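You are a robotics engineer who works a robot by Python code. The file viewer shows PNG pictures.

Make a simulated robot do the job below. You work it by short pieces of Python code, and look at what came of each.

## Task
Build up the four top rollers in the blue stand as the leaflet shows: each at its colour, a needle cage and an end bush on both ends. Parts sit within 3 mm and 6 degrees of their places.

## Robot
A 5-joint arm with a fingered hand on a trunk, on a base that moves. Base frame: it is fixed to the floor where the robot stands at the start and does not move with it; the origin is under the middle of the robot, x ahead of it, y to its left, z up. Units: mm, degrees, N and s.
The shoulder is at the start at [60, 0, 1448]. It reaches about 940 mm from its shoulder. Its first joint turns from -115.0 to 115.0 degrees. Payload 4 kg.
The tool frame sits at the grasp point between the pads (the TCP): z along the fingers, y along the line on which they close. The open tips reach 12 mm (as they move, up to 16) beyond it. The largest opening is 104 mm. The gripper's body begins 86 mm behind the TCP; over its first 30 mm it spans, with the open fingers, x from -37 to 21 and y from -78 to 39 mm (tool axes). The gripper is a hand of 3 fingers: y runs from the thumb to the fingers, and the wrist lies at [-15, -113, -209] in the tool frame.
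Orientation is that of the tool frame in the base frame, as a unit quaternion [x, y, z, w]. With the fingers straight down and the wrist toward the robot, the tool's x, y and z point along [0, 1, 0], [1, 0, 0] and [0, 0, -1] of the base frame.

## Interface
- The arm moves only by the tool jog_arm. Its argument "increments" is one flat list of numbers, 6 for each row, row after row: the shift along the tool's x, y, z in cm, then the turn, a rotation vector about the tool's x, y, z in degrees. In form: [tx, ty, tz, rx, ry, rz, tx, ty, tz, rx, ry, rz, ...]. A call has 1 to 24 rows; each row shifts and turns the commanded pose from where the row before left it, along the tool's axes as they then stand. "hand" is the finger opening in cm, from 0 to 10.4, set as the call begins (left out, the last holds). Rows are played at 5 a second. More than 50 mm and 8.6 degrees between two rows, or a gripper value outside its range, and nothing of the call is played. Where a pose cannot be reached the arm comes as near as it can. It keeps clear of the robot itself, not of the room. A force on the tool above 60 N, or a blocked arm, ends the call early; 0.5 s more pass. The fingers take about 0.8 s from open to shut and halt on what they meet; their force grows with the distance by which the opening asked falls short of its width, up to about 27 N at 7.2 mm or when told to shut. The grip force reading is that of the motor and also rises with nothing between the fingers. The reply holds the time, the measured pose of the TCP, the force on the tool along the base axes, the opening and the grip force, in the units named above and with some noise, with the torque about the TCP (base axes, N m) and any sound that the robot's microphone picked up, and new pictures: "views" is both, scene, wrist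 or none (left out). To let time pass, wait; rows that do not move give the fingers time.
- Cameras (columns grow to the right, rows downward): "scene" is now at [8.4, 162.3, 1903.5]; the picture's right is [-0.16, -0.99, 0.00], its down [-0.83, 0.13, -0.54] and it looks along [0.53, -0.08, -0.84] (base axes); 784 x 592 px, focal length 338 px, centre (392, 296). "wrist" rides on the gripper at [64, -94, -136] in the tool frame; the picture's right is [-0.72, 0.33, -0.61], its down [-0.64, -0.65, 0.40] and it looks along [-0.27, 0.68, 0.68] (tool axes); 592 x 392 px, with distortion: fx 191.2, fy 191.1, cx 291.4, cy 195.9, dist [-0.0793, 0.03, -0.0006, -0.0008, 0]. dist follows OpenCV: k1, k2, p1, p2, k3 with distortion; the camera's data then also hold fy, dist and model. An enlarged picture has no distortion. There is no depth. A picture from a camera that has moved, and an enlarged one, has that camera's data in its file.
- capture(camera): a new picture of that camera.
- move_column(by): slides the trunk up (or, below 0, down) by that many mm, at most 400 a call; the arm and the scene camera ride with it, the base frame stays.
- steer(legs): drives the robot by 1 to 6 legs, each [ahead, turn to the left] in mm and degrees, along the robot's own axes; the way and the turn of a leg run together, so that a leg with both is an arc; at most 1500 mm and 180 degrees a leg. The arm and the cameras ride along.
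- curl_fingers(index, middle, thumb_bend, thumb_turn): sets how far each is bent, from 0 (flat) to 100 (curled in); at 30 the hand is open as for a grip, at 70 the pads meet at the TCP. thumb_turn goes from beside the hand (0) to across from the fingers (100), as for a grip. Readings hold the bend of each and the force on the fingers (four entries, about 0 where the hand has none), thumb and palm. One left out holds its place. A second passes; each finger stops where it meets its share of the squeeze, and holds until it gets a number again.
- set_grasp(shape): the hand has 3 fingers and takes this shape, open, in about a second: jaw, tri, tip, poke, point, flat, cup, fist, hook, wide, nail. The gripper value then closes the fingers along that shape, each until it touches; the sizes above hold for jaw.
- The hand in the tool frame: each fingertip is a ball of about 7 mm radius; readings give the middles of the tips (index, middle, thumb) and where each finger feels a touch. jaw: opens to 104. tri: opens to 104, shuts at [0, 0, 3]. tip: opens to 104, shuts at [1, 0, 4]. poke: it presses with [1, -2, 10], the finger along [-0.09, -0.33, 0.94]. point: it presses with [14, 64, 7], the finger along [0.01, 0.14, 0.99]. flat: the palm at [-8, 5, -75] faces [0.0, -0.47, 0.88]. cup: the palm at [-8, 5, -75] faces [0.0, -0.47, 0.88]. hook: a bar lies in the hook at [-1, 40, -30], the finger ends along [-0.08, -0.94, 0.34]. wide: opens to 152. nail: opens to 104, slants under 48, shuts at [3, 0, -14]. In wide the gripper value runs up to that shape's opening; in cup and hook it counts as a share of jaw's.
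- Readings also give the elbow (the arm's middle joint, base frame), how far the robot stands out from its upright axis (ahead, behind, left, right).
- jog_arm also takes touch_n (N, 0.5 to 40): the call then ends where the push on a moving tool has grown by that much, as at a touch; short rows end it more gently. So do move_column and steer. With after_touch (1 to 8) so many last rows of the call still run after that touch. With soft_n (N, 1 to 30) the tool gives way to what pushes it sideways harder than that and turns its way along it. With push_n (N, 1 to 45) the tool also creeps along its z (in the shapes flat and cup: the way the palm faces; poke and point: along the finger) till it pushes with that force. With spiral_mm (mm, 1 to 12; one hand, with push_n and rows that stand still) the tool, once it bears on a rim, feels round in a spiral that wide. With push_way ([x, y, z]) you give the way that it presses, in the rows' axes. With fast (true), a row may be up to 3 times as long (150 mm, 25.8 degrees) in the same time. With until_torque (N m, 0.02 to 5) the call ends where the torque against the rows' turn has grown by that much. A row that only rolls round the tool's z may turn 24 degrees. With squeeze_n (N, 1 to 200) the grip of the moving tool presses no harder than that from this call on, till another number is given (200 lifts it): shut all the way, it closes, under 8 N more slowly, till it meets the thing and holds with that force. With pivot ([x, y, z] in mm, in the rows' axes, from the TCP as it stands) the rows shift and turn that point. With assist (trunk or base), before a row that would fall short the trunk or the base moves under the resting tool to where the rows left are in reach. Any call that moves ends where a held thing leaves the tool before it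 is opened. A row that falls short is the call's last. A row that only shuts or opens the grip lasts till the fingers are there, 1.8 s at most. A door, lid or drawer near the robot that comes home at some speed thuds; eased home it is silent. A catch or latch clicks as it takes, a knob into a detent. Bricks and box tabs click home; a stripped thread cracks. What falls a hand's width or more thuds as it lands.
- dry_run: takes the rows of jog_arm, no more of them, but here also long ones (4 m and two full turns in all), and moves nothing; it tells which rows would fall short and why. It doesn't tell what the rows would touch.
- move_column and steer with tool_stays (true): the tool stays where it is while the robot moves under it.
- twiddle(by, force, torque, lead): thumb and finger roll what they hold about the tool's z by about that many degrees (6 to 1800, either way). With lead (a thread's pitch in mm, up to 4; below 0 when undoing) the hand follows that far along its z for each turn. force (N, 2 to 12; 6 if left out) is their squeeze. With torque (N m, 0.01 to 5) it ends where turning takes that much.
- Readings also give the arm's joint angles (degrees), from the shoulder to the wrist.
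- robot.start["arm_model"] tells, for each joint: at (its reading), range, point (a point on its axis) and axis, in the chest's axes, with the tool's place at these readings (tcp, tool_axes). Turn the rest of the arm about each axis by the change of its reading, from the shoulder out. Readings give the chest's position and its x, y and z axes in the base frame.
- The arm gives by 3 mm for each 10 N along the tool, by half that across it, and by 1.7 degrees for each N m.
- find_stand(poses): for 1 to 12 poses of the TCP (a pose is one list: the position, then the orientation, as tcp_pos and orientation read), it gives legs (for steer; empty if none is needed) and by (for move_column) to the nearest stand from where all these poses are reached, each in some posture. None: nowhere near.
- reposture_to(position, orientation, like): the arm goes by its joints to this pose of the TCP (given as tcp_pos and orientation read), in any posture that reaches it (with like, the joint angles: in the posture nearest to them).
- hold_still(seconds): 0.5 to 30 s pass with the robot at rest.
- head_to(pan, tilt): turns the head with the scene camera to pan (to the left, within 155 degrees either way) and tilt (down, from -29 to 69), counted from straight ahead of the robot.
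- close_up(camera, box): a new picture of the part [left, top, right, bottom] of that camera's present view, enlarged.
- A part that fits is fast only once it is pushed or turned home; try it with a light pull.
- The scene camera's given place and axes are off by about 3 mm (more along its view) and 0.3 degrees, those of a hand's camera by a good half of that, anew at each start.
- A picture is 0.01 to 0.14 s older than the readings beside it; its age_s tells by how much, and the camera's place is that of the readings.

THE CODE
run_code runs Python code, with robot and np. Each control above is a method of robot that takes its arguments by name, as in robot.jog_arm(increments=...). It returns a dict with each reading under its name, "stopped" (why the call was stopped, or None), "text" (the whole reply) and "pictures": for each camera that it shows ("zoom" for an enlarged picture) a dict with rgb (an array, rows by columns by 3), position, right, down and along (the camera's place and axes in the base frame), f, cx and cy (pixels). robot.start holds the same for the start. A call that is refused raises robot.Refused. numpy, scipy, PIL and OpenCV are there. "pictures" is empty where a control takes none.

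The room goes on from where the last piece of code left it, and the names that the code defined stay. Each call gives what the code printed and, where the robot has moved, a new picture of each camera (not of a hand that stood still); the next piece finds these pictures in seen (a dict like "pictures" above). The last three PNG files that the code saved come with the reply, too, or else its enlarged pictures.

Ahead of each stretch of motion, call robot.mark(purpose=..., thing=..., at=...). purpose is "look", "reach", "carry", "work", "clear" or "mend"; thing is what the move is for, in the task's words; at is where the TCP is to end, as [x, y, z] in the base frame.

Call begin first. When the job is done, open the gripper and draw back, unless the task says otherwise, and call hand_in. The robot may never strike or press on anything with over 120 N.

Request:
begin()

```text
The code runs in /workdir/runs/start0.
clock: 0.0
tcp_pos: [137.5, 274.1, 956.5]
orientation: [0.176, 0.953, 0.246, 0.021]
force: [-0.7, -0.2, -0.6]
moment: [0.05, 0.03, 0.02]
gripper_width: 103.7
finger_force: 0.0
shape: jaw
bend: [30.0, 30.0, 30.0, 97.0]
finger forces: [0.0, 0.0, 0.0, 0.0, 0.0, 0.0]
fingertips: [[5.8, 58.0, 2.8], [-11.5, 58.5, 4.3], [0.1, -59.2, 1.4]]
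joint angles: [-70.7, 101.0, 0.0, 127.8, 0.0, -114.4, 2.9]
elbow: [168.7, 314.1, 1346.5]
trunk travel left (down, up): [-961.0, 29.0]
robot x, y, heading: [-0.8, 4.1, 0.1]
stands out: [286.0, 286.0, 390.0, 326.0]
chest position: [1.0, 0.1, 1447.4]
chest axes: [[1.0, 0.0, 0.0], [0.0, 1.0, -0.0002], [0.0, 0.0002, 1.0]]
head pan, tilt: [-9.1, 57.6]
at 0 s; pictures: scene, wrist
```

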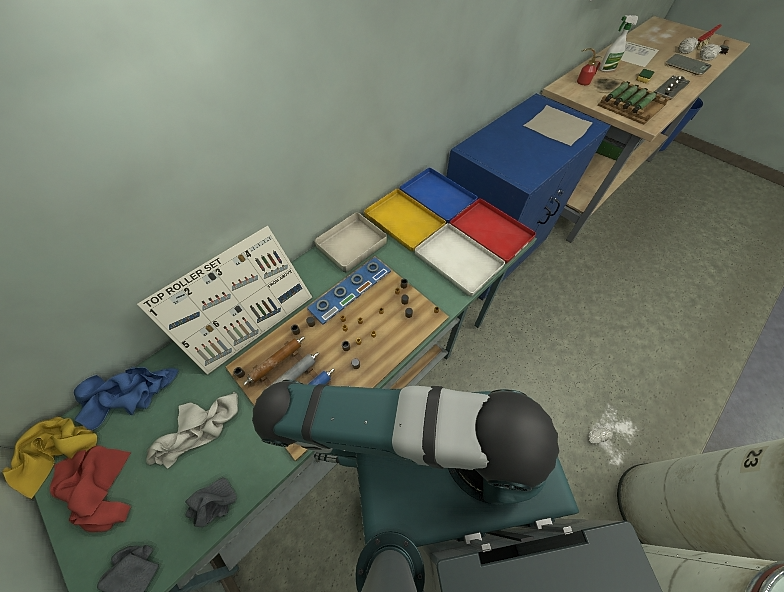

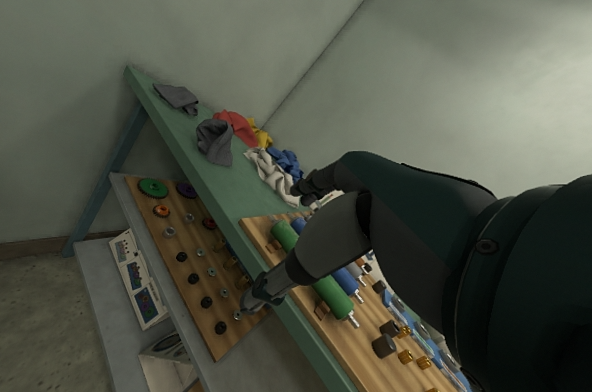

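```python
from PIL import Image
import cv2, json
print(robot.start.keys())
print(robot.start['arm_model'])
s=robot.start['pictures']['scene']
print({k:v for k,v in s.items() if k!='rgb'})
def save(p,name):
    Image.fromarray(p['rgb']).save(name)
r=robot.close_up(camera='scene',box=[130,220,320,380]); print(r['text']); save(r['pictures']['zoom'],'leaf.png')
r=robot.close_up(camera='scene',box=[290,240,460,380]); save(r['pictures']['zoom'],'parts.png')
r=robot.close_up(camera='scene',box=[215,300,385,440]); save(r['pictures']['zoom'],'parts2.png')
print({k:(v if k!='rgb' else v.shape) for k,v in r['pictures']['zoom'].items()})
```

```text
dict_keys(['stopped', 'text', 'clock', 'tcp_pos', 'orientation', 'force', 'moment', 'gripper_width', 'finger_force', 'shape', 'bend', 'finger forces', 'fingertips', 'joint angles', 'elbow', 'trunk travel left (down, up)', 'robot x, y, heading', 'stands out', 'chest position', 'chest axes', 'head pan, tilt', 'pictures', 'arm_model'])
{'at': [-70.7, 101.0, 0.0, 127.83, 0.0, -114.4, 2.9], 'range': [[-112.0, 112.0], [-18.0, 155.0], [0.0, 0.0], [2.0, 147.0], [0.0, 0.0], [-115.0, 115.0], [-172.0, 172.0]], 'point': [[60.0, -0.3, -99.9], [60.0, -0.3, 0.1], [93.0, 94.0, -19.3], [167.8, 307.4, -101.3], [147.7, 250.0, -204.2], [87.7, 78.7, -362.9], [108.7, 138.9, -391.9]], 'axis': [[0.0, 0.0002, -1.0], [-0.9438, 0.3305, 0.0001], [0.0, 0.0, 0.0], [-0.9438, 0.3305, 0.0001], [0.0, 0.0, 0.0], [-0.9438, 0.3305, 0.0001], [0.3009, 0.8593, -0.4135]], 'slides': [False, False, False, False, False, False, False], 'tcp': [137.8, 273.1, -491.7], 'tool_axes': [[-0.9357, 0.3498, 0.0462], [0.3283, 0.8151, 0.4774], [0.1294, 0.4618, -0.8775]]}
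{'position': array([   8.4,  162.3, 1903.5]), 'right': array([-1.582e-01, -9.874e-01,  2.000e-04]), 'down': array([-0.8341,  0.1335, -0.5353]), 'along': array([ 0.5285, -0.0848, -0.8447]), 'f': 338.5, 'cx': 392.0, 'cy': 296.0, 'age_s': 0.035}
3.70 times; it has an f, cx and cy of its own
{'position': array([   8.4,  162.3, 1903.5]), 'right': array([-1.582e-01, -9.874e-01,  2.000e-04]), 'down': array([-0.8341,  0.1335, -0.5353]), 'along': array([ 0.5285, -0.0848, -0.8447]), 'f': 1431.4, 'cx': 781.0, 'cy': -16.9, 'age_s': 0.035, 'rgb': (592, 784, 3)}
at 0 s; pictures: leaf.png, parts.png, parts2.png
```

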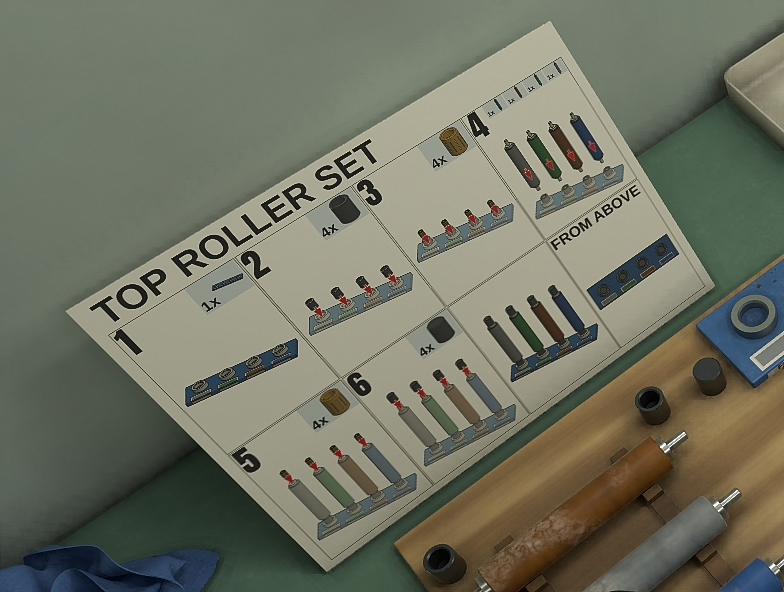

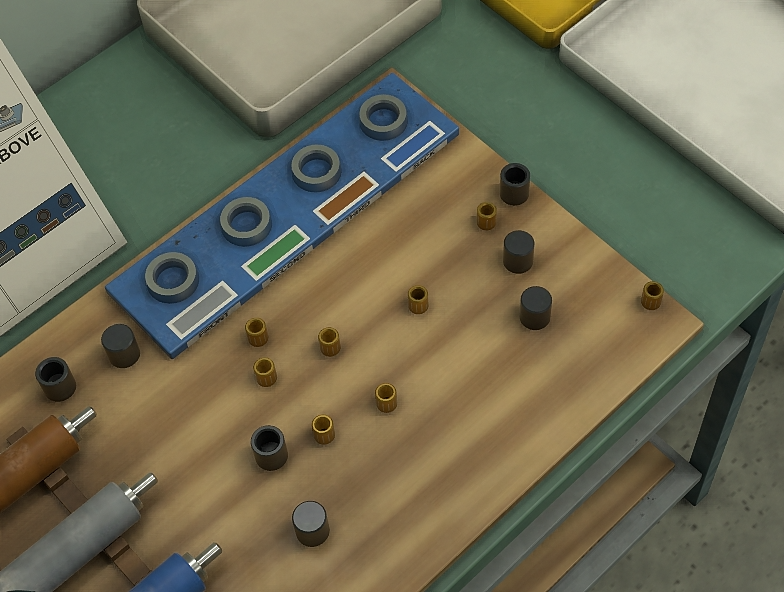

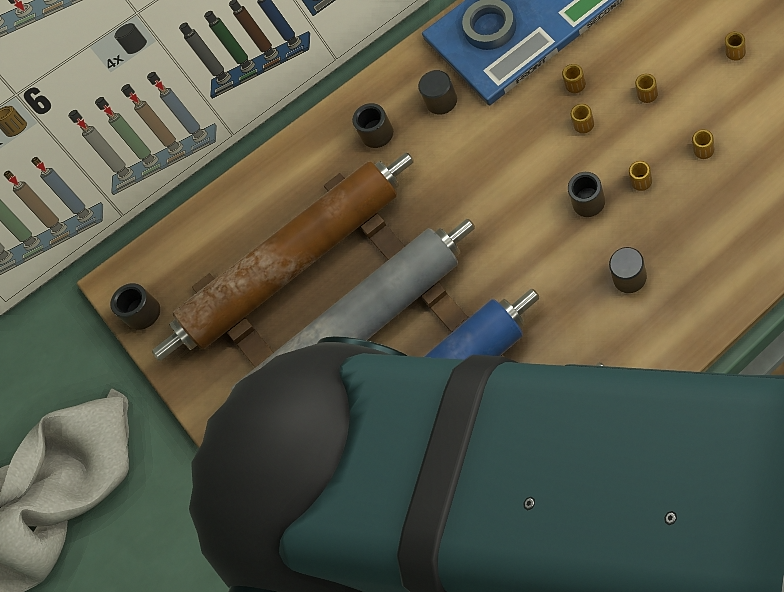

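```python
r=robot.close_up(camera='scene',box=[180,245,280,325]); save(r['pictures']['zoom'],'l1.png')
r=robot.close_up(camera='scene',box=[225,225,325,305]); save(r['pictures']['zoom'],'l2.png')
r=robot.close_up(camera='scene',box=[185,290,285,370]); save(r['pictures']['zoom'],'l3.png')
print(r['text'])
```

```text
7.40 times; it has an f, cx and cy of its own
at 0 s; pictures: l1.png, l2.png, l3.png
```

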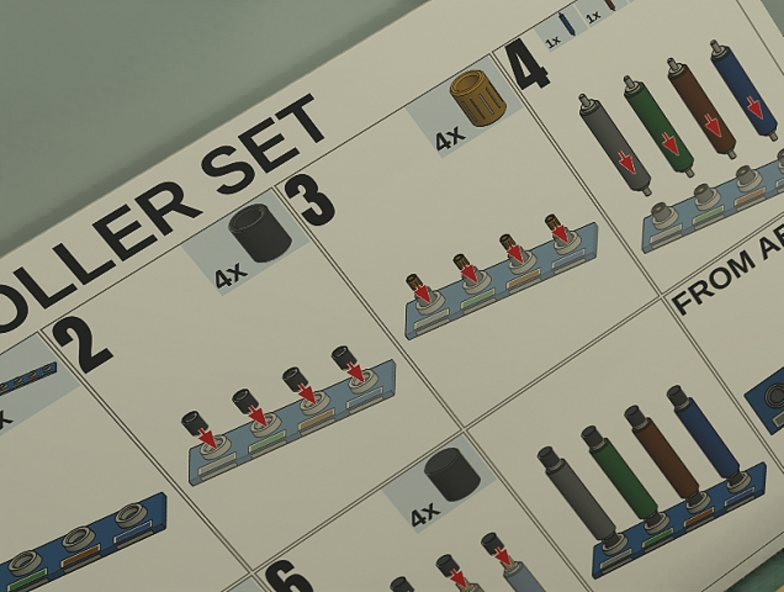

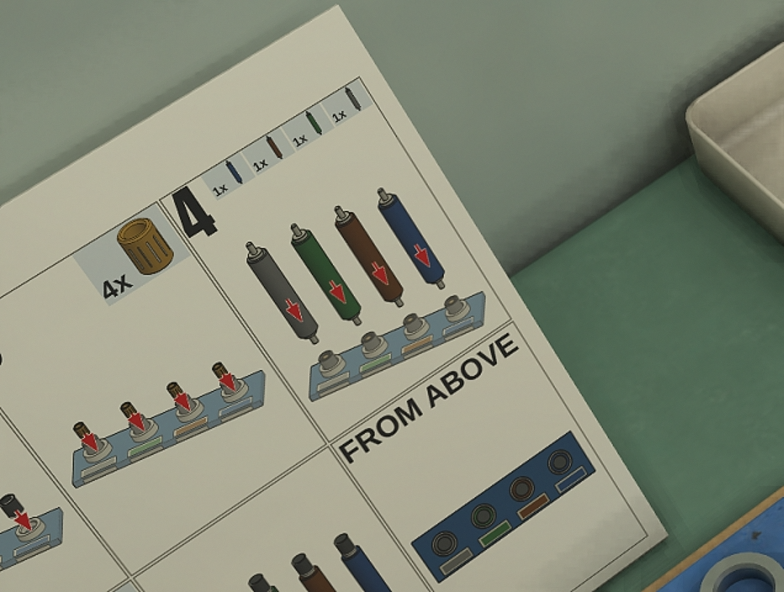

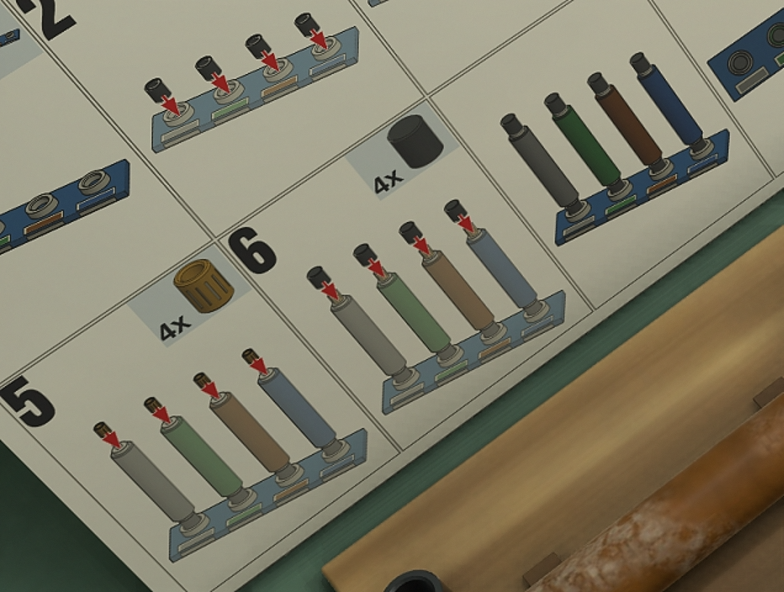

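```python
w=robot.start['pictures']['wrist']
print({k:v for k,v in w.items() if k!='rgb'})
r=robot.close_up(camera='wrist',box=[220,190,500,392]); W0=r['pictures']['zoom']; save(W0,'w0.png')
print({k:(v if k!='rgb' else v.shape) for k,v in W0.items()})
r=robot.close_up(camera='scene',box=[290,240,460,380]); S0=r['pictures']['zoom']
print({k:(v if k!='rgb' else v.shape) for k,v in S0.items()})
r=robot.close_up(camera='scene',box=[215,300,385,440]); S1=r['pictures']['zoom']
r=robot.close_up(camera='wrist',box=[340,290,470,392]); W1=r['pictures']['zoom']; save(W1,'w1.png')
r=robot.close_up(camera='scene',box=[250,330,480,500]); S2=r['pictures']['zoom'];save(S2,'s2.png')
```

```text
{'position': array([  29.8,  155.7, 1033.9]), 'right': array([ 0.6998, -0.2695,  0.6616]), 'down': array([ 0.438 , -0.5696, -0.6954]), 'along': array([ 0.5643,  0.7765, -0.2805]), 'f': 191.2, 'cx': 291.4, 'cy': 195.9, 'fy': 191.1, 'dist': array([-0.0793,  0.03  , -0.0006, -0.0008,  0.    ]), 'model': 'radial', 'age_s': 0.033}
{'position': array([  29.8,  155.7, 1033.9]), 'right': array([ 0.6998, -0.2695,  0.6616]), 'down': array([ 0.438 , -0.5696, -0.6954]), 'along': array([ 0.5643,  0.7765, -0.2805]), 'f': 351.1, 'cx': 162.1, 'cy': 11.2, 'age_s': 0.033, 'rgb': (393, 592, 3)}
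{'position': array([   8.4,  162.3, 1903.5]), 'right': array([-1.582e-01, -9.874e-01,  2.000e-04]), 'down': array([-0.8341,  0.1335, -0.5353]), 'along': array([ 0.5285, -0.0848, -0.8447]), 'f': 1431.4, 'cx': 463.9, 'cy': 236.8, 'age_s': 0.035, 'rgb': (592, 784, 3)}
at 0 s; pictures: w0.png, w1.png, s2.png
```

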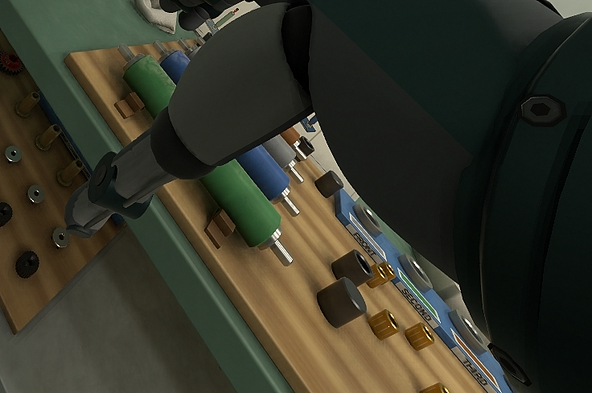

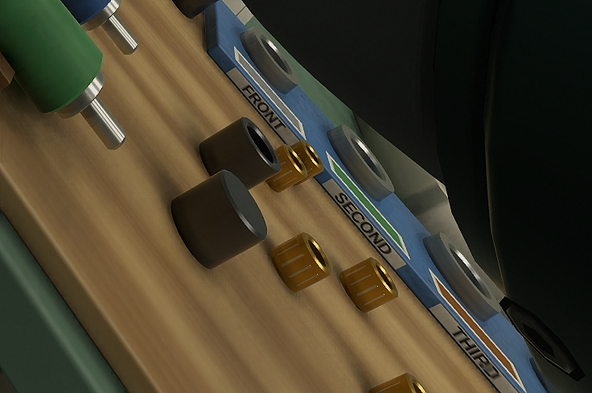

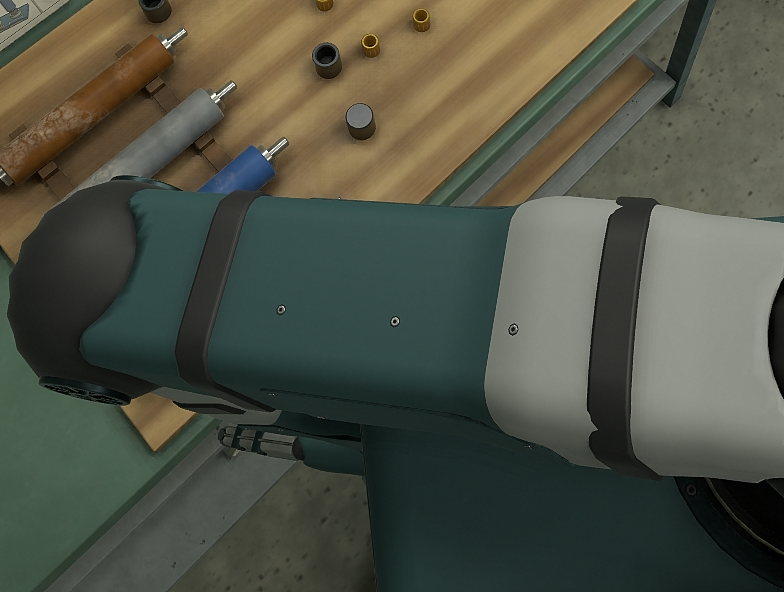

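```python
def ray(p,u,v):
    if 'dist' in p and p.get('dist') is not None:
        K=np.array([[p['f'],0,p['cx']],[0,p.get('fy',p['f']),p['cy']],[0,0,1]])
        x,y=cv2.undistortPoints(np.array([[[u,v]]],float),K,np.array(p['dist']))[0,0]
    else:
        x=(u-p['cx'])/p['f']; y=(v-p['cy'])/p['f']
    d=np.array(p['along'])+x*np.array(p['right'])+y*np.array(p['down'])
    return np.array(p['position'],float),d/np.linalg.norm(d)
def onz(p,u,v,z):
    o,d=ray(p,u,v); return o+d*(z-o[2])/d[2]
def tri(*obs):
    A=np.zeros((3,3));b=np.zeros(3);R=[]
    for p,u,v in obs:
        o,d=ray(p,u,v);M=np.eye(3)-np.outer(d,d);A+=M;b+=M@o;R.append((M,o))
    X=np.linalg.solve(A,b)
    return X,[round(float(np.linalg.norm(M@(X-o))),2) for M,o in R]
def proj(p,X):
    X=np.asarray(X,float);d=X-np.array(p['position'])
    z=d@np.array(p['along']);x=d@np.array(p['right'])/z;y=d@np.array(p['down'])/z
    if p.get('dist') is not None:
        k1,k2,p1,p2,k3=p['dist'];r2=x*x+y*y;k=1+k1*r2+k2*r2*r2
        x,y=x*k+2*p1*x*y+p2*(r2+2*x*x),y*k+p1*(r2+2*y*y)+2*p2*x*y
    return np.stack([p['cx']+p['f']*x,p['cy']+p.get('fy',p['f'])*y],-1)
np.set_printoptions(precision=1,suppress=True,linewidth=160)
print('closed bush top',tri((S0,310,516),(W1,243,205)))
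print('open bush top',tri((S0,268,440),(W1,260,144)))
print('cage top',tri((S0,322,423),(W1,316,253)))
print('cage top',tri((S0,329,335),(W1,384,277)))
print('ring1',tri((S0,171,273),(W1,273,57)))
print('ring2',tri((S0,245,217),(W1,365,158)))
print('ring3',tri((S0,316,163),(W1,467,273)))
print('blue tip',tri((S0,217,548),(W1,131,50)))
print('board corner',tri((S2,155,451),(W0,66,55)))
```

```text
closed bush top (array([417.4, 209.5, 890.4]), [3.42, 3.42])
open bush top (array([483.6, 235. , 891.3]), [3.48, 3.48])
cage top (array([495.4, 192.5, 882.1]), [3.87, 3.87])
cage top (array([571.6, 178.5, 882.7]), [3.95, 3.95])
ring1 (array([650.9, 301.6, 883.4]), [4.17, 4.17])
ring2 (array([695.4, 236.3, 884.7]), [4.34, 4.34])
ring3 (array([741.7, 170.5, 884.3]), [4.72, 4.72])
blue tip (array([407.1, 279.9, 883.4]), [4.16, 4.16])
board corner (array([168.7, 410.3, 854.9]), [0.61, 0.61])
at 0 s; pictures: none, as the robot has not moved
```

```python
zb=863
items={'ring1':(S0,171,273,882),'ring2':(S0,245,217,882),'ring3':(S0,316,163,882),'ring4':(S0,383,113,882),
'O1':(S0,268,440,889),'O2':(S0,515,176,889),'O3':(S0,53,372,889),'O4':(S1,129,300,889),
'C1':(S0,310,516,889),'C2':(S0,536,300,889),'C3':(S0,519,244,889),'C4':(S0,118,338,889),
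'k1':(S0,256,326,881),'k2':(S0,265,366,881),'k3':(S0,329,335,881),'k4':(S0,322,423,881),'k5':(S0,386,392,881),'k6':(S0,418,294,881),'k7':(S0,486,210,881),'k8':(S0,653,289,881),
'brownR':(S1,410,157,883),'brownL':(S1,156,354,883),'greyR':(S1,470,224,883),'blueR':(S1,536,294,883),
'bd_far_L':(S1,77,284,zb),'bd_near_R':(S0,704,324,zb),'bd_far_R':(S0,392,67,zb),'bd_near_L':(S2,155,451,zb),
'tb1':(s,536,236,848),'tb2':(s,178,585,848),'tb3':(s,433,167,848),'tb4':(s,32,490,848),
'leaf_TL':(s,137,304,1000),'leaf_BL':(s,208,375,848),'leaf_BR':(s,312,298,848),
'drum':(s,620,490,0),'drum2':(s,645,590,0),'cab':(s,500,285,0)}
P0={}
for k,(p,u,v,z) in items.items():
    P0[k]=onz(p,u,v,z);print(k,P0[k])
d=P0['ring4']-P0['ring1'];print(np.linalg.norm(d)/3,np.degrees(np.arctan2(d[1],d[0])))
d=P0['tb1']-P0['tb2'];print(np.linalg.norm(d),np.degrees(np.arctan2(d[1],d[0])))
d=P0['brownR']-P0['brownL'];print(np.linalg.norm(d),np.degrees(np.arctan2(d[1],d[0])))
```

```text
ring1 [650.8 305.9 882. ]
ring2 [696.7 240.8 882. ]
ring3 [743.3 175.2 882. ]
ring4 [788.3 110.4 882. ]
O1 [484.1 238.6 889. ]
O2 [697.5   7.1 889. ]
O3 [569.4 401.7 889. ]
O4 [446.4 577.8 889. ]
C1 [417.6 213.  889. ]
C2 [573.5  12.  889. ]
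C3 [628.8  16.1 889. ]
C4 [592.  349.9 889. ]
k1 [590.  240.2 881. ]
k2 [552.5 236.1 881. ]
k3 [572.4 182.5 881. ]
k4 [495.6 196.4 881. ]
k5 [514.3 143.5 881. ]
k6 [599.  105.9 881. ]
k7 [672.   36.7 881. ]
k8 [573.  -86.6 881. ]
brownR [533.5 372.4 883. ]
brownL [404.2 557.6 883. ]
greyR [469.6 328.4 883. ]
blueR [406.  282.5 883. ]
bd_far_L [476.8 628.5 863. ]
bd_near_R [ 543.5 -125.1  863. ]
bd_far_R [854.7  94.3 863. ]
bd_near_L [167.  408.7 863. ]
tb1 [ 865.8 -581.8  848. ]
tb2 [-59.4 692.1 848. ]
tb3 [1371.2 -258.3  848. ]
tb4 [ 208.8 1117.1  848. ]
leaf_TL [ 670.  860. 1000.]
leaf_BL [465.4 688.1 848. ]
leaf_BR [706.7 348.2 848. ]
drum [ -84.3 -950.9   -0. ]
drum2 [-448.3 -865.2    0. ]
cab [1170.7 -767.7    0. ]
79.64695643804892 -54.87509802226283
1574.380998870773 -54.007564581216556
225.83078664108965 -55.05841576446688
at 0 s; pictures: none, as the robot has not moved
```

```python
th=np.radians(35.0);U=np.array([np.cos(th),np.sin(th),0]);V=np.array([-np.sin(th),np.cos(th),0]);Z=np.array([0,0,1.])
def uv(X): X=np.asarray(X);return np.stack([X@U,X@V,X@Z],-1)
def xy(u,v,z=0): return u*U+v*V+z*Z
for k in P0: print(k,uv(P0[k]))
r=robot.close_up(camera='scene',box=[160,420,440,592]); S3=r['pictures']['zoom'];save(S3,'s3.png')
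r=robot.close_up(camera='scene',box=[370,260,570,420]); S4=r['pictures']['zoom'];save(S4,'s4.png')
r=robot.close_up(camera='wrist',box=[0,120,330,392]); W2=r['pictures']['zoom']; save(W2,'w2.png')
```

```text
ring1 [ 708.6 -122.8  882. ]
ring2 [ 708.9 -202.4  882. ]
ring3 [ 709.4 -282.8  882. ]
ring4 [ 709.1 -361.7  882. ]
O1 [533.4 -82.2 889. ]
O2 [ 575.4 -394.2  889. ]
O3 [696.8   2.4 889. ]
O4 [697.1 217.2 889. ]
C1 [464.2 -65.1 889. ]
C2 [ 476.7 -319.1  889. ]
C3 [ 524.3 -347.5  889. ]
C4 [685.7 -52.9 889. ]
k1 [ 621.1 -141.6  881. ]
k2 [ 588.  -123.5  881. ]
k3 [ 573.6 -178.8  881. ]
k4 [ 518.6 -123.4  881. ]
k5 [ 503.6 -177.4  881. ]
k6 [ 551.4 -256.8  881. ]
k7 [ 571.5 -355.4  881. ]
k8 [ 419.7 -399.6  881. ]
brownR [650.7  -0.9 883. ]
brownL [650.9 224.9 883. ]
greyR [573.1  -0.3 883. ]
blueR [494.6  -1.4 883. ]
bd_far_L [751.  241.3 863. ]
bd_near_R [ 373.5 -414.2  863. ]
bd_far_R [ 754.2 -413.   863. ]
bd_near_L [371.2 239.  863. ]
tb1 [ 375.6 -973.2  848. ]
tb2 [348.3 601.  848. ]
tb3 [ 975.1 -998.   848. ]
tb4 [811.8 795.3 848. ]
leaf_TL [1042.2  320.2 1000. ]
leaf_BL [775.9 296.7 848. ]
leaf_BR [ 778.6 -120.1  848. ]
drum [-614.5 -730.6   -0. ]
drum2 [-863.5 -451.6    0. ]
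cab [  518.7 -1300.4     0. ]
at 0 s; pictures: s3.png, s4.png, w2.png
```

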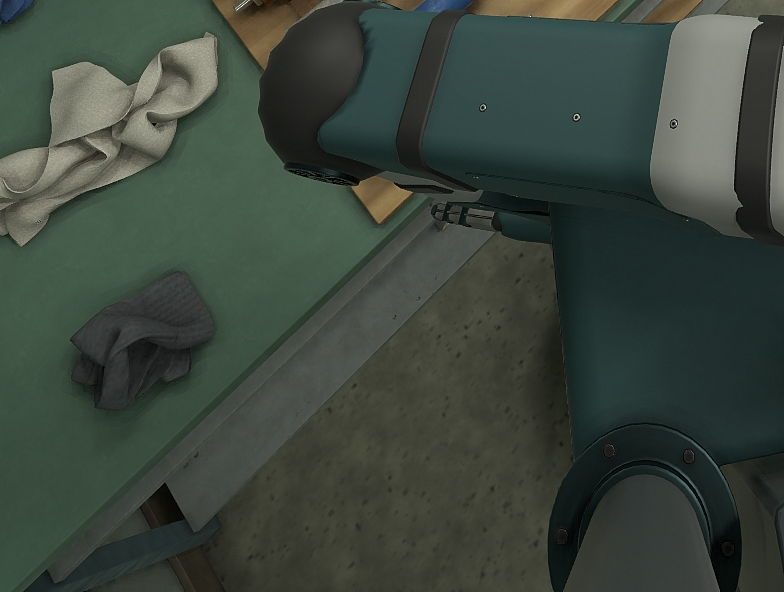

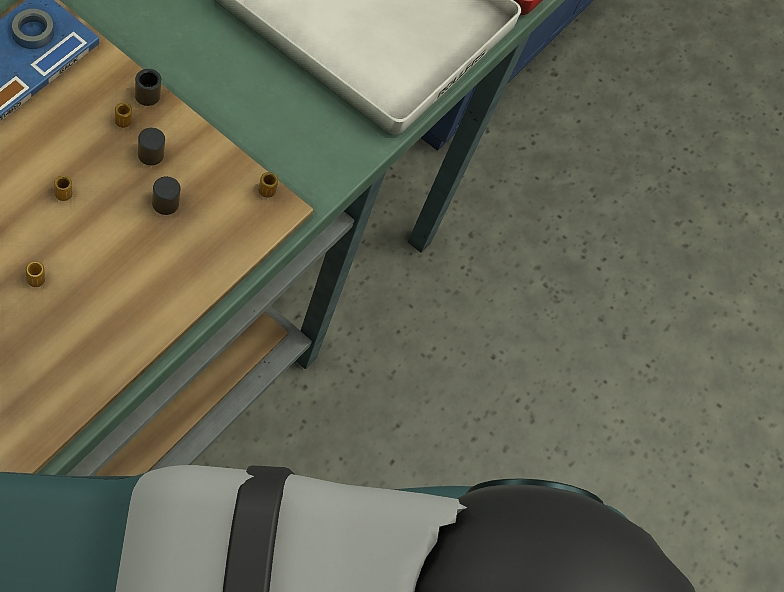

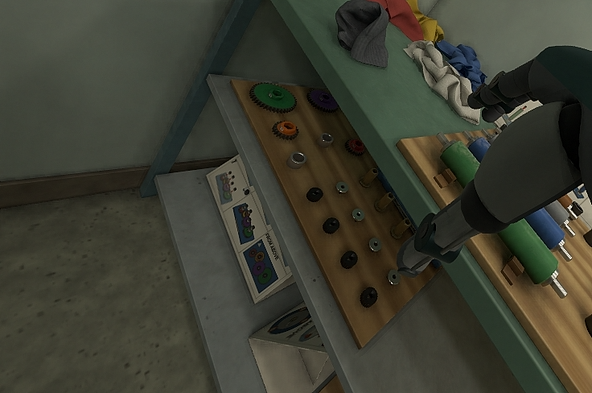

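```python
print('low shelf corner',[ (uv(X),e) for X,e in [tri((S3,196,531),(W2,155,176))]])
print('up shelf corner',[ (uv(X),e) for X,e in [tri((S3,54,582),(W2,207,76))]])
print('leg foot',uv(onz(S4,307,368,0)),uv(onz(S4,422,251,0)),uv(onz(W2,147,196,0)))
for z in (100,200): print(z,uv(onz(S4,312,342,z)),uv(onz(S3,497,235,z)),uv(onz(S3,196,531,z)))
print(uv(onz(S4,38,474,848)),uv(onz(S4,540,10,848)),uv(onz(S3,0,565,848)),uv(onz(S3,420,195,848)))
from scipy.spatial.transform import Rotation as Rot
am=robot.start['arm_model']
AT=np.array(am['at']);PT=np.array(am['point']);AX=np.array(am['axis']);RG=np.array(am['range'])
T0p=np.array(am['tcp']);T0R=np.array(am['tool_axes']).T
def fk(q):
    R=np.eye(3);t=np.zeros(3);pts=[]
    for i in range(7):
        pts.append(R@PT[i]+t)
        if np.linalg.norm(AX[i])==0: continue
        Ri=Rot.from_rotvec(AX[i]/np.linalg.norm(AX[i])*np.radians(q[i]-AT[i])).as_matrix()
        t=t+R@(PT[i]-Ri@PT[i]);R=R@Ri
    return R@T0p+t,R@T0R,np.array(pts)
np.set_printoptions(precision=3)
print('roll axis in tool',T0R.T@AX[6],'wrist in tool',T0R.T@(PT[5]-T0p),T0R.T@(PT[6]-T0p))
p,R,pts=fk([0,90,0,90,0,0,0]);print(p,R,pts)
p,R,pts=fk([0,0,0,2,0,0,0]);print(p,R,pts)
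np.set_printoptions(precision=1)
```

```text
low shelf corner [(array([419.1, 757.3, 103.6]), [1.22, 1.22])]
up shelf corner [(array([423.1, 764.4, 484.9]), [0.34, 0.34])]
leg foot [ 417.1 -635.6    0. ] [ 419.4 -935.2    0. ] [427.6 761.3   0. ]
100 [ 422.9 -633.1  100. ] [415.4 185.9 100. ] [418.6 759.  100. ]
200 [ 405.  -590.9  200. ] [397.9 182.7 200. ] [401. 724. 200.]
[372.3 -58.6 848. ] [ 368.3 -779.1  848. ] [383.1 629.8 848. ] [368.  195.2 848. ]
roll axis in tool [-0.     0.602  0.799] wrist in tool [ -15.172 -113.414 -209.279] [ -15.104  -71.295 -153.314]
[ 401.348   14.952 -627.301] [[ 0.     0.799 -0.602]
 [ 1.     0.     0.   ]
 [ 0.    -0.602 -0.799]] [[  60.      -0.3    -99.9  ]
 [  60.019   -0.313    0.1  ]
 [ 161.792   -0.293    0.1  ]
 [ 399.407   -0.357  -37.29 ]
 [ 436.808   -0.341 -150.817]
 [ 436.743   -0.287 -391.917]
 [ 436.695   -0.197 -461.96 ]]
[116.059  14.584 929.214] [[-0.    -0.777  0.629]
 [ 1.    -0.    -0.   ]
 [ 0.     0.629  0.777]] [[ 60.     -0.3   -99.9  ]
 [ 60.019  -0.313   0.1  ]
 [ 60.018  -0.318 101.874]
 [ 97.409  -0.449 339.488]
 [ 63.992  -0.487 454.251]
 [ 72.472  -0.546 695.202]
 [ 74.965  -0.489 765.2  ]]
at 0 s; pictures: none, as the robot has not moved
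```

```python
tb=xy(50,123)
ang=np.degrees(np.arctan2(tb[1],tb[0]));dist=np.linalg.norm(tb)
print(tb,ang,dist)
robot.mark(purpose='reach',thing='first end bush (stand before the board)',at=[60,420,956])
r=robot.steer(legs=[[0,float(ang)],[float(dist),0],[0,float(10-ang)]])
print(r['text'])
```

```text
[-29.6 129.4   0. ] 102.87805802811816 132.7742444904131
clock: 9.7
tcp_pos: [64.1, 417.6, 955.5]
orientation: [0.113, 0.963, 0.247, 0.006]
force: [0.1, 0.4, -0.1]
moment: [0.06, 0.03, 0.02]
gripper_width: 103.7
finger_force: 0.1
shape: jaw
bend: [30.0, 30.0, 30.0, 97.0]
finger forces: [0.0, 0.0, 0.1, 0.1, 0.1, 0.1]
fingertips: [[5.8, 58.0, 2.8], [-11.5, 58.5, 4.3], [0.1, -59.2, 1.4]]
joint angles: [-70.8, 101.1, 0.0, 127.8, 0.0, -114.4, 2.9]
elbow: [88.8, 453.2, 1346.4]
trunk travel left (down, up): [-961.0, 29.0]
robot x, y, heading: [-36.5, 127.7, 7.8]
stands out: [286.0, 286.0, 390.0, 326.0]
chest position: [-34.3, 128.7, 1447.2]
chest axes: [[0.9907, 0.1357, -0.0001], [-0.1357, 0.9907, -0.0002], [0.0001, 0.0002, 1.0]]
head pan, tilt: [-9.1, 57.6]
at 10 s; pictures: scene, wrist
```

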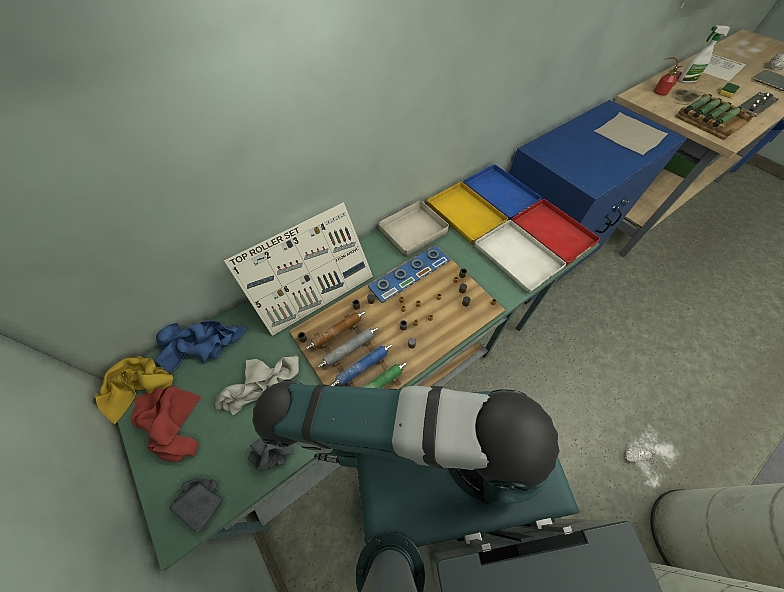

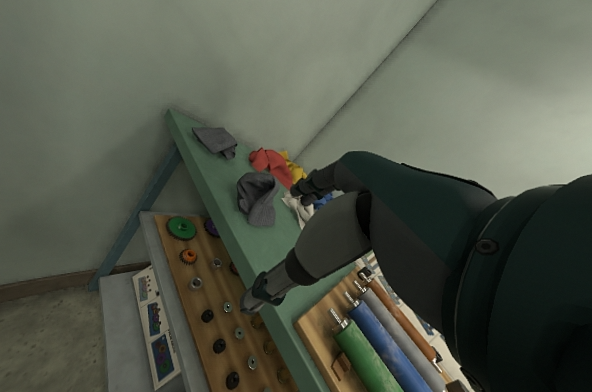

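```python
np.set_printoptions(precision=2)
r=robot.capture(camera='scene');print(r.keys());print(r['text'])
for i in range(4):
    r=robot.capture(camera='wrist');p=r['pictures']['wrist'];print(p['position'],p['along']*100,p['right']*100,r.get('tcp_pos'))
for i in range(3):
    r=robot.capture(camera='scene');p=r['pictures']['scene'];print(p['position'],p['along']*100)
A0=robot.close_up(camera='scene',box=[355,240,480,335])['pictures']['zoom'];save(A0,'a0.png')
A1=robot.close_up(camera='scene',box=[285,295,420,395])['pictures']['zoom'];save(A1,'a1.png')
A2=robot.close_up(camera='scene',box=[390,265,515,360])['pictures']['zoom'];save(A2,'a2.png')
```

```text
dict_keys(['stopped', 'text', 'taken', 'pictures'])
taken
[ -26.7  287.4 1034.3] [ 45.17  84.65 -28.19] [ 73.08 -16.98  66.11] None
[ -26.7  287.4 1034.3] [ 45.17  84.65 -28.19] [ 73.08 -16.98  66.11] None
[ -26.7  287.4 1034.3] [ 45.17  84.65 -28.19] [ 73.08 -16.98  66.11] None
[ -26.7  287.4 1034.3] [ 45.17  84.65 -28.19] [ 73.08 -16.98  66.11] None
[ -48.3  290.8 1903.5] [ 53.51  -1.23 -84.47]
[ -48.3  290.8 1903.5] [ 53.51  -1.23 -84.47]
[ -48.3  290.8 1903.5] [ 53.51  -1.23 -84.47]
at 10 s; pictures: a0.png, a1.png, a2.png
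```

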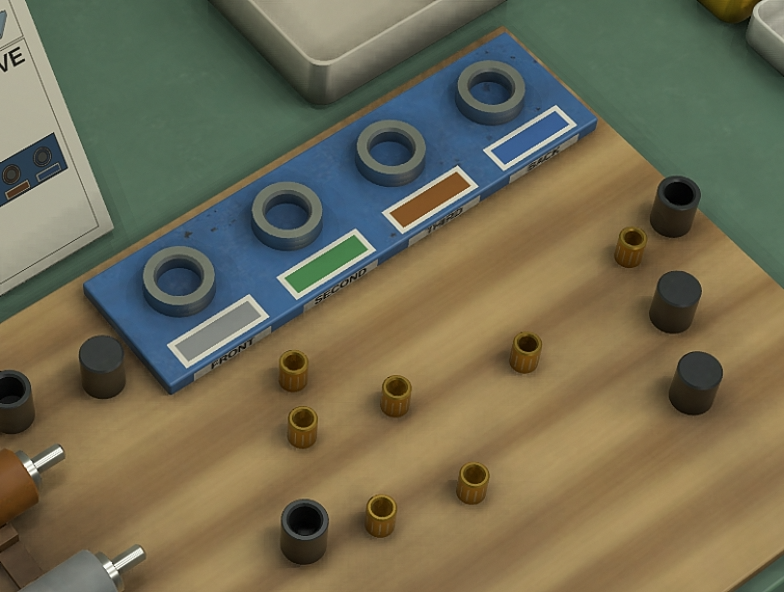

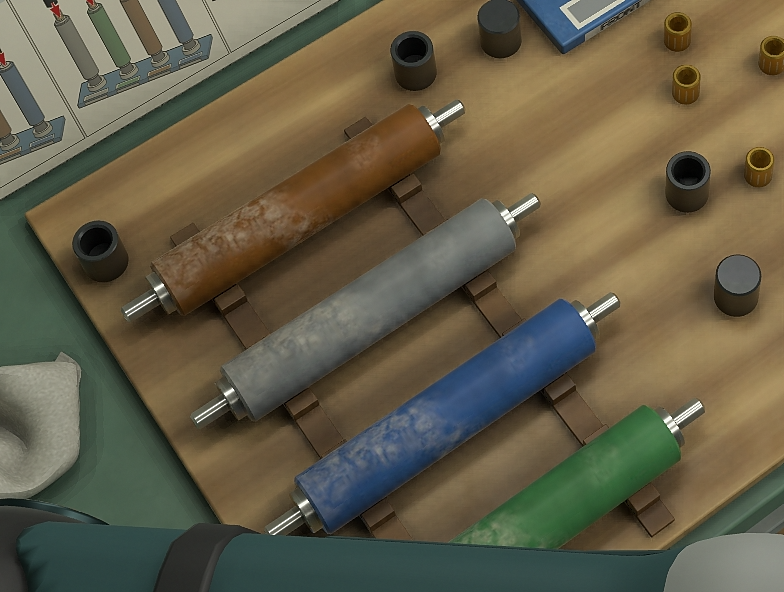

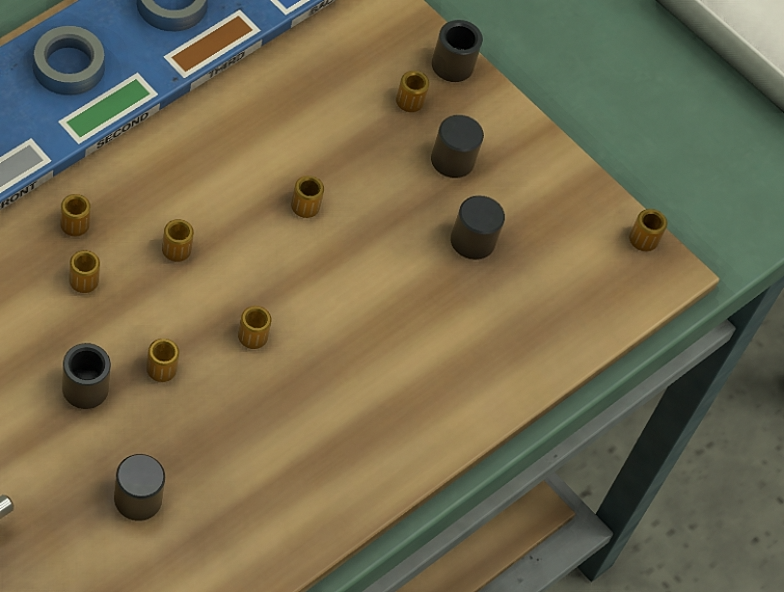

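```python
from scipy.optimize import least_squares
from scipy import ndimage as ndi
def camR(p):
    M=np.array([p['right'],p['down'],p['along']],float).T
    u_,_,vt=np.linalg.svd(M);return u_@vt
def orth(M):
    u_,_,vt=np.linalg.svd(M);return u_@vt
Rch0=orth(np.array(robot.start['chest axes']).T)
Rt0=Rch0@orth(T0R)
RCT=Rt0.T@camR(w)
PCT=Rt0.T@(np.array(w['position'])-(np.array([0,0,1448.])+Rch0@T0p))
print(PCT,RCT.T)
def tool_of(p):
    R=camR(p)@RCT.T
    return np.array(p['position'])-R@PCT,R
def tool():
    return tool_of(robot.capture(camera='wrist')['pictures']['wrist'])
p,R=tool();print(p,Rot.from_matrix(R).as_quat()*100)
# shoulder axis from the noise-free scene camera place
hd=np.arctan2(0.1357,0.9907);Rh=Rot.from_euler('z',hd).as_matrix()
CH=np.array([-48.3,290.8,1903.5])-Rh@(np.array([8.4,162.3,1903.5])-np.array([0,0,1448.]))
SH=CH+Rh@np.array([60,-0.3,0]);print('chest',CH,'shoulder',SH,uv(SH))
WT=np.array([-15.15,-113.41,-209.28]);RA=T0R.T@AX[6];RA/=np.linalg.norm(RA)
RD=np.array([[0,1,0],[1,0,0],[0,0,-1.]]).T
DOWN=np.degrees(np.arctan2((RD@RA)[2],(RD@RA)[0]));print(DOWN)
def Rloc(pitch,roll):
    return Rot.from_euler('y',-(pitch-DOWN),degrees=True).as_matrix()@RD@Rot.from_rotvec(RA*np.radians(roll)).as_matrix()
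def pose(p,pitch=None,roll=0):
    if pitch is None: pitch=DOWN
    Rl=Rloc(pitch,roll);l=-(Rl@WT)[1];d=np.asarray(p)[:2]-SH[:2]
    psi=np.arctan2(d[1],d[0])-np.arcsin(l/np.linalg.norm(d))
    return Rot.from_euler('z',psi).as_matrix()@Rl
def params(p,R):
    a=R@RA;wv=p+R@WT-SH;psi=np.arctan2(wv[1],wv[0])
    pitch=np.degrees(np.arctan2(a[2],a[0]*np.cos(psi)+a[1]*np.sin(psi)))
    f=lambda x:Rot.from_matrix(pose(p,x[0],x[1]).T@R).as_rotvec()
    best=min((least_squares(f,[pitch,r0]) for r0 in (0,-80,80)),key=lambda s_:s_.cost)
    return best.x[0],best.x[1],np.degrees(np.linalg.norm(best.fun))
print(params(p,R))
def ik(p,pitch,roll,shz):
    R=pose(p,pitch,roll);ch=np.array([CH[0],CH[1],shz])
    pc=Rh.T@(p-ch);Rc=Rh.T@R
    def f(x):
        a,b,_=fk([x[0],x[1],0,x[2],0,x[3],x[4]]);return np.r_[a-pc,200*Rot.from_matrix(b.T@Rc).as_rotvec()]
    s_=least_squares(f,[-np.degrees(np.arctan2(pc[1],pc[0])),70,80,-30,roll]);return s_.x,np.linalg.norm(s_.fun)
for shz in (1308,):
    for nm,X,pi,ro in [('ring4',xy(709,-362,895),DOWN,0),('ring4top',xy(709,-362,1140),DOWN,0),('green',xy(417,112,883),DOWN,0),('greenup',xy(450,112,960),DOWN,0),('r1v',xy(709,-123,990),0,90),('r4v',xy(709,-362,990),0,90),('r1top',xy(709,-123,1140),DOWN,0),('C1',xy(464,-65,885),DOWN,0),('C1up',xy(500,-65,1100),DOWN,0)]:
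        print(shz,nm,*ik(X,pi,ro,shz),uv(pose(X,pi,ro).T)[[0,2]].ravel())
```

```text
[  63.6   -94.02 -136.27] [[-0.72  0.33 -0.61]
 [-0.64 -0.65  0.4 ]
 [-0.27  0.68  0.68]]
[ 64.05 418.37 956.41] [11.19 96.26 24.67  0.45]
chest [ -34.6   128.86 1448.  ] shoulder [  24.89  136.71 1448.  ] [  98.8    97.71 1448.  ]
-52.99990291512954
(np.float64(-24.512357833443915), np.float64(2.955411296891247), np.float64(0.02951653476517975))
1308 ring4 [10.93 88.37 37.22 17.4  -0.01] 0.030925372107230654 [ 0.62  0.79  0.    0.    0.   -1.  ]
1308 ring4top [10.93 58.61 54.29 30.09 -0.01] 0.0393985655987187 [ 0.62  0.79  0.    0.    0.   -1.  ]
1308 green [-27.04  62.78 141.9  -61.69  -0.01] 0.020063691505946266 [ 0.  1.  0.  0.  0. -1.]
1308 greenup [-27.06  44.3  145.9  -47.2   -0.01] 0.026286575778948336 [ 0.  1.  0.  0.  0. -1.]
1308 r1v [ -4.19  81.    93.45 -84.46  89.99] 0.004030217479284231 [-0.    0.    1.    0.97  0.24  0.  ]
1308 r4v [ 12.45  88.74  65.52 -64.27  89.99] 0.0024292311063955677 [-0.    0.    1.    1.   -0.05  0.  ]
1308 r1top [-5.98 38.55 91.77 12.68 -0.01] 0.03999427195576882 [ 0.36  0.93  0.    0.    0.   -1.  ]
1308 C1 [ -1.01  59.15 130.79 -46.95  -0.01] 0.024587803682546226 [ 0.44  0.9   0.    0.    0.   -1.  ]
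1308 C1up [ -3.12  18.27 137.92 -13.2   -0.01] 0.038248417783639466 [ 0.41  0.91  0.    0.    0.   -1.  ]
at 10 s; pictures: none, as the robot has not moved
```

```python
from scipy.interpolate import CubicSpline, PchipInterpolator
LOG=[]
def rows_for(poses,start):
    p,R=start;inc=[]
    for p2,R2 in poses:
        inc+=list(R.T@(p2-p)/10)+list(np.degrees(Rot.from_matrix(R.T@R2).as_rotvec()))
        p,R=p2,R2
    return [float(x) for x in inc]
def plan(wps,start,step=42,astep=7.0,blend=25,ease=True,nmin=1):
    # wps: list of (p,pitch,roll); corners are rounded; eased at both ends
    p0,R0=start;pi0,ro0,_=params(p0,R0)
    Q=np.array([np.r_[p0,pi0,ro0]]+[np.r_[a,b,c] for a,b,c in wps])
    def seg(a,b):
        ang=np.degrees(Rot.from_matrix(pose(a[:3],a[3],a[4]).T@pose(b[:3],b[3],b[4])).magnitude())
        return max(np.linalg.norm(b[:3]-a[:3]),ang*step/astep,1e-6)
    L=np.array([seg(Q[i],Q[i+1]) for i in range(len(Q)-1)])
    D=[Q[0]]
    for i in range(1,len(Q)-1):
        a=Q[i]+(Q[i-1]-Q[i])*min(0.5,blend/L[i-1]);b=Q[i]+(Q[i+1]-Q[i])*min(0.5,blend/L[i])
        D+=list(np.linspace(D[-1],a,12)[1:])
        for t in np.linspace(0,1,10)[1:]: D.append((1-t)**2*a+2*t*(1-t)*Q[i]+t*t*b)
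    D+=list(np.linspace(D[-1],Q[-1],14)[1:]);D=np.array(D)
    S=np.r_[0,np.cumsum([seg(D[i],D[i+1]) for i in range(len(D)-1)])]
    for n in range(nmin,60):
        wgt=np.ones(n)
        if ease:
            for k,c in enumerate((0.3,0.65)):
                if n>k: wgt[k]=min(wgt[k],c);wgt[-1-k]=min(wgt[-1-k],c)
        if S[-1]/wgt.sum()<=step: break
    ss=np.cumsum(wgt)/wgt.sum()*S[-1]
    X=np.array([np.interp(ss,S,D[:,j]) for j in range(5)]).T
    return [(x[:3],pose(x[:3],x[3],x[4])) for x in X]
def brief(r):
    p,R=tool();pi,ro,e=params(p,R)
    print('stop:',r['stopped'],'| uvz',uv(p),'pitch %.2f roll %.2f'%(pi,ro),'| F',r['force'],'w',r['gripper_width'],'ff',r['finger_force'],'chest z',r['chest position'][2])
    for l in r['text'].split('\n'):
        if l.split(':')[0] not in ('clock','tcp_pos','orientation','force','moment','gripper_width','finger_force','shape','bend','finger forces','fingertips','joint angles','elbow','trunk travel left (down, up)','robot x, y, heading','stands out','chest position','chest axes','head pan, tilt'): print('   >',l)
def go(wps,hand=None,dry=False,step=42,astep=7.0,blend=25,ease=True,nmin=1,hold=0,**kw):
    st=tool();ps=plan(wps,st,step,astep,blend,ease,nmin);ps+= [ps[-1]]*hold
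    inc=rows_for(ps,st)
    if dry:
        print(len(ps),robot.dry_run(increments=inc[:144])['text']);return ps
    assert len(ps)<=24,len(ps)
    if hand is not None: kw['hand']=hand/10
    r=robot.jog_arm(increments=inc,**kw);LOG.append(r);brief(r);return r
def shot(cam,X,half,name=None):
    p=robot.capture(camera=cam)['pictures'][cam];c=proj(p,X);h,w_=p['rgb'].shape[:2]
    a=w_/h;box=[max(0,c[0]-half*a),max(0,c[1]-half),min(w_,c[0]+half*a),min(h,c[1]+half)]
    z=robot.close_up(camera=cam,box=[int(round(b)) for b in box])['pictures']['zoom']
    if name: save(z,name)
    return z
print(uv(onz(A1,96,238,889)),uv(onz(A0,303,517,889)),uv(onz(A0,179,277,882)),uv(onz(A0,490,87,882)))
T=xy(697,217,1090)
ps=go([(xy(400,290,1040),-35,0),(T,DOWN,0)],dry=True,blend=80)
robot.mark(purpose='reach',thing='end bush (mouth up) for the grey seat',at=list(xy(697,217,960)))
r=go([(xy(400,290,1040),-35,0),(T,DOWN,0)],hand=46,blend=80)
print(r['text'])
```

```text
[699.17 216.7  889.  ] [535.9  -81.52 889.  ] [ 707.79 -121.45  882.  ] [ 709.7  -360.55  882.  ]
13 would fall short: row 1, 2, 3, 4, 5, 6, 7, 8, 9, 10, 11, 12, 13 (row 1: the arm would meet the robot's body; short by 5.0 mm and 1.0 degrees; another posture of the arm reaches the last pose; with assist the robot looks for a place from which the rows are in reach)
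fingertips at the last pose, as now bent (base frame): [[484.0, 622.0, 1087.0], [497.0, 611.0, 1086.0], [405.0, 535.0, 1088.0]]
stop: None | uvz [296.96 305.38 961.32] pitch -25.34 roll 2.84 | F [1.0, -0.4, -0.1] w 68.3 ff 0.2 chest z 1447.2
   > out of reach, approached as far as the arm can: row 1 (row 1: the arm would meet the robot's body; short by 5.0 mm and 1.0 degrees)
   > joints allow a turn about the tool's z of: [0.0, 0.0]
clock: 10.4
tcp_pos: [68.6, 421.5, 961.5]
orientation: [0.118, 0.963, 0.241, 0.007]
force: [1.0, -0.4, -0.1]
moment: [0.03, 0.03, -0.01]
gripper_width: 68.3
finger_force: 0.2
shape: jaw
bend: [44.0, 44.0, 44.0, 99.0]
finger forces: [0.0, 0.0, 0.1, 0.1, 0.1, 0.0]
fingertips: [[6.3, 40.4, 4.0], [-11.3, 40.4, 4.6], [-0.8, -42.2, 3.3]]
joint angles: [-69.9, 99.4, 0.0, 129.1, 0.0, -113.3, 2.7]
elbow: [96.2, 460.7, 1356.0]
out of reach, approached as far as the arm can: row 1 (row 1: the arm would meet the robot's body; short by 5.0 mm and 1.0 degrees)
joints allow a turn about the tool's z of: [0.0, 0.0]
trunk travel left (down, up): [-961.0, 29.0]
robot x, y, heading: [-36.5, 127.7, 7.9]
stands out: [286.0, 286.0, 391.0, 326.0]
chest position: [-34.5, 128.8, 1447.2]
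chest axes: [[0.9906, 0.1368, 0.0001], [-0.1368, 0.9906, -0.0003], [-0.0001, 0.0002, 1.0]]
head pan, tilt: [-9.1, 57.6]
at 10 s; pictures: scene, wrist
```

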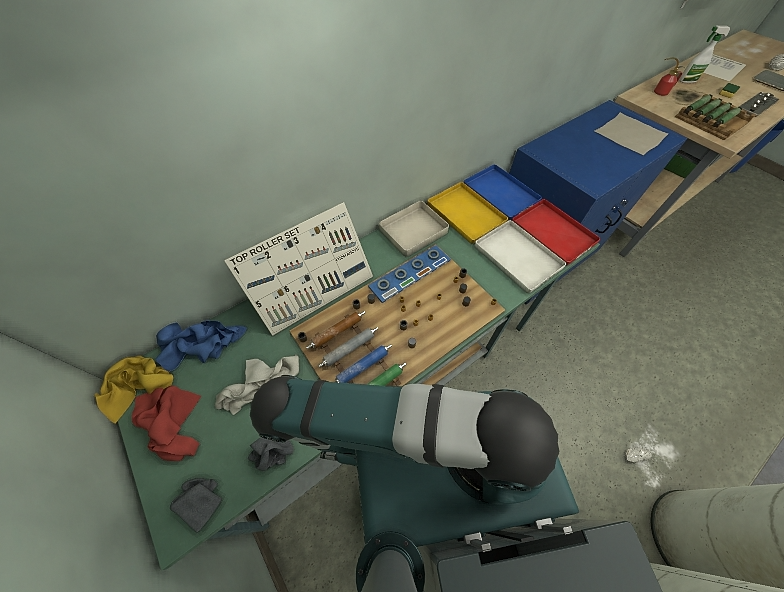

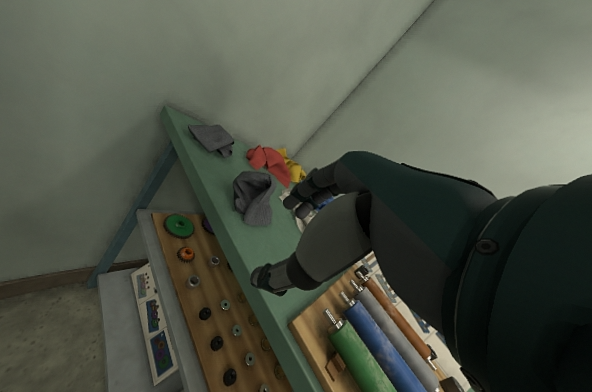

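```python
p,R=tool();print(uv(p),params(p,R))
rad=(p-SH)*[1,1,0];rad/=np.linalg.norm(rad)
for nm,wps in [('a',[(p+rad*90+Z*10,-33,2),(xy(560,290,1060),DOWN,0),(T,DOWN,0)]),('b',[(p+rad*120+Z*30,-33,2),(T,DOWN,0)]),('c',[(p+rad*100+Z*0,-40,2),(T,DOWN,0)])]:
    print(nm);ps=go(wps,dry=True,blend=60)
```

```text
[296.97 305.44 961.28] (np.float64(-25.314252521634508), np.float64(2.8265387308623375), np.float64(0.16493393976195317))
a
14 would fall short: row 1, 2, 3, 4, 5, 6, 7, 8, 9, 10, 11, 12, 13, 14 (row 1: the arm would meet the robot's body; short by 11.0 mm and 1.0 degrees; another posture of the arm reaches the last pose; with assist the robot looks for a place from which the rows are in reach)
fingertips at the last pose, as now bent (base frame): [[466.0, 602.0, 1086.0], [479.0, 591.0, 1086.0], [427.0, 556.0, 1087.0]]
b
14 would fall short: row 1, 2, 3, 4, 5, 6, 7, 8, 9, 10, 11, 12, 13, 14 (row 1: the arm would meet the robot's body; short by 11.0 mm and 1.0 degrees; another posture of the arm reaches the last pose; with assist the robot looks for a place from which the rows are in reach)
fingertips at the last pose, as now bent (base frame): [[466.0, 602.0, 1086.0], [479.0, 591.0, 1086.0], [426.0, 556.0, 1087.0]]
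c
14 would fall short: row 1, 2, 3, 4, 5, 6, 7, 8, 9, 10, 11, 12, 13, 14 (row 1: the arm would meet the robot's body; short by 11.0 mm and 2.0 degrees; another posture of the arm reaches the last pose; with assist the robot looks for a place from which the rows are in reach)
fingertips at the last pose, as now bent (base frame): [[466.0, 602.0, 1086.0], [479.0, 591.0, 1086.0], [427.0, 556.0, 1087.0]]
at 11 s; pictures: scene, wrist
```

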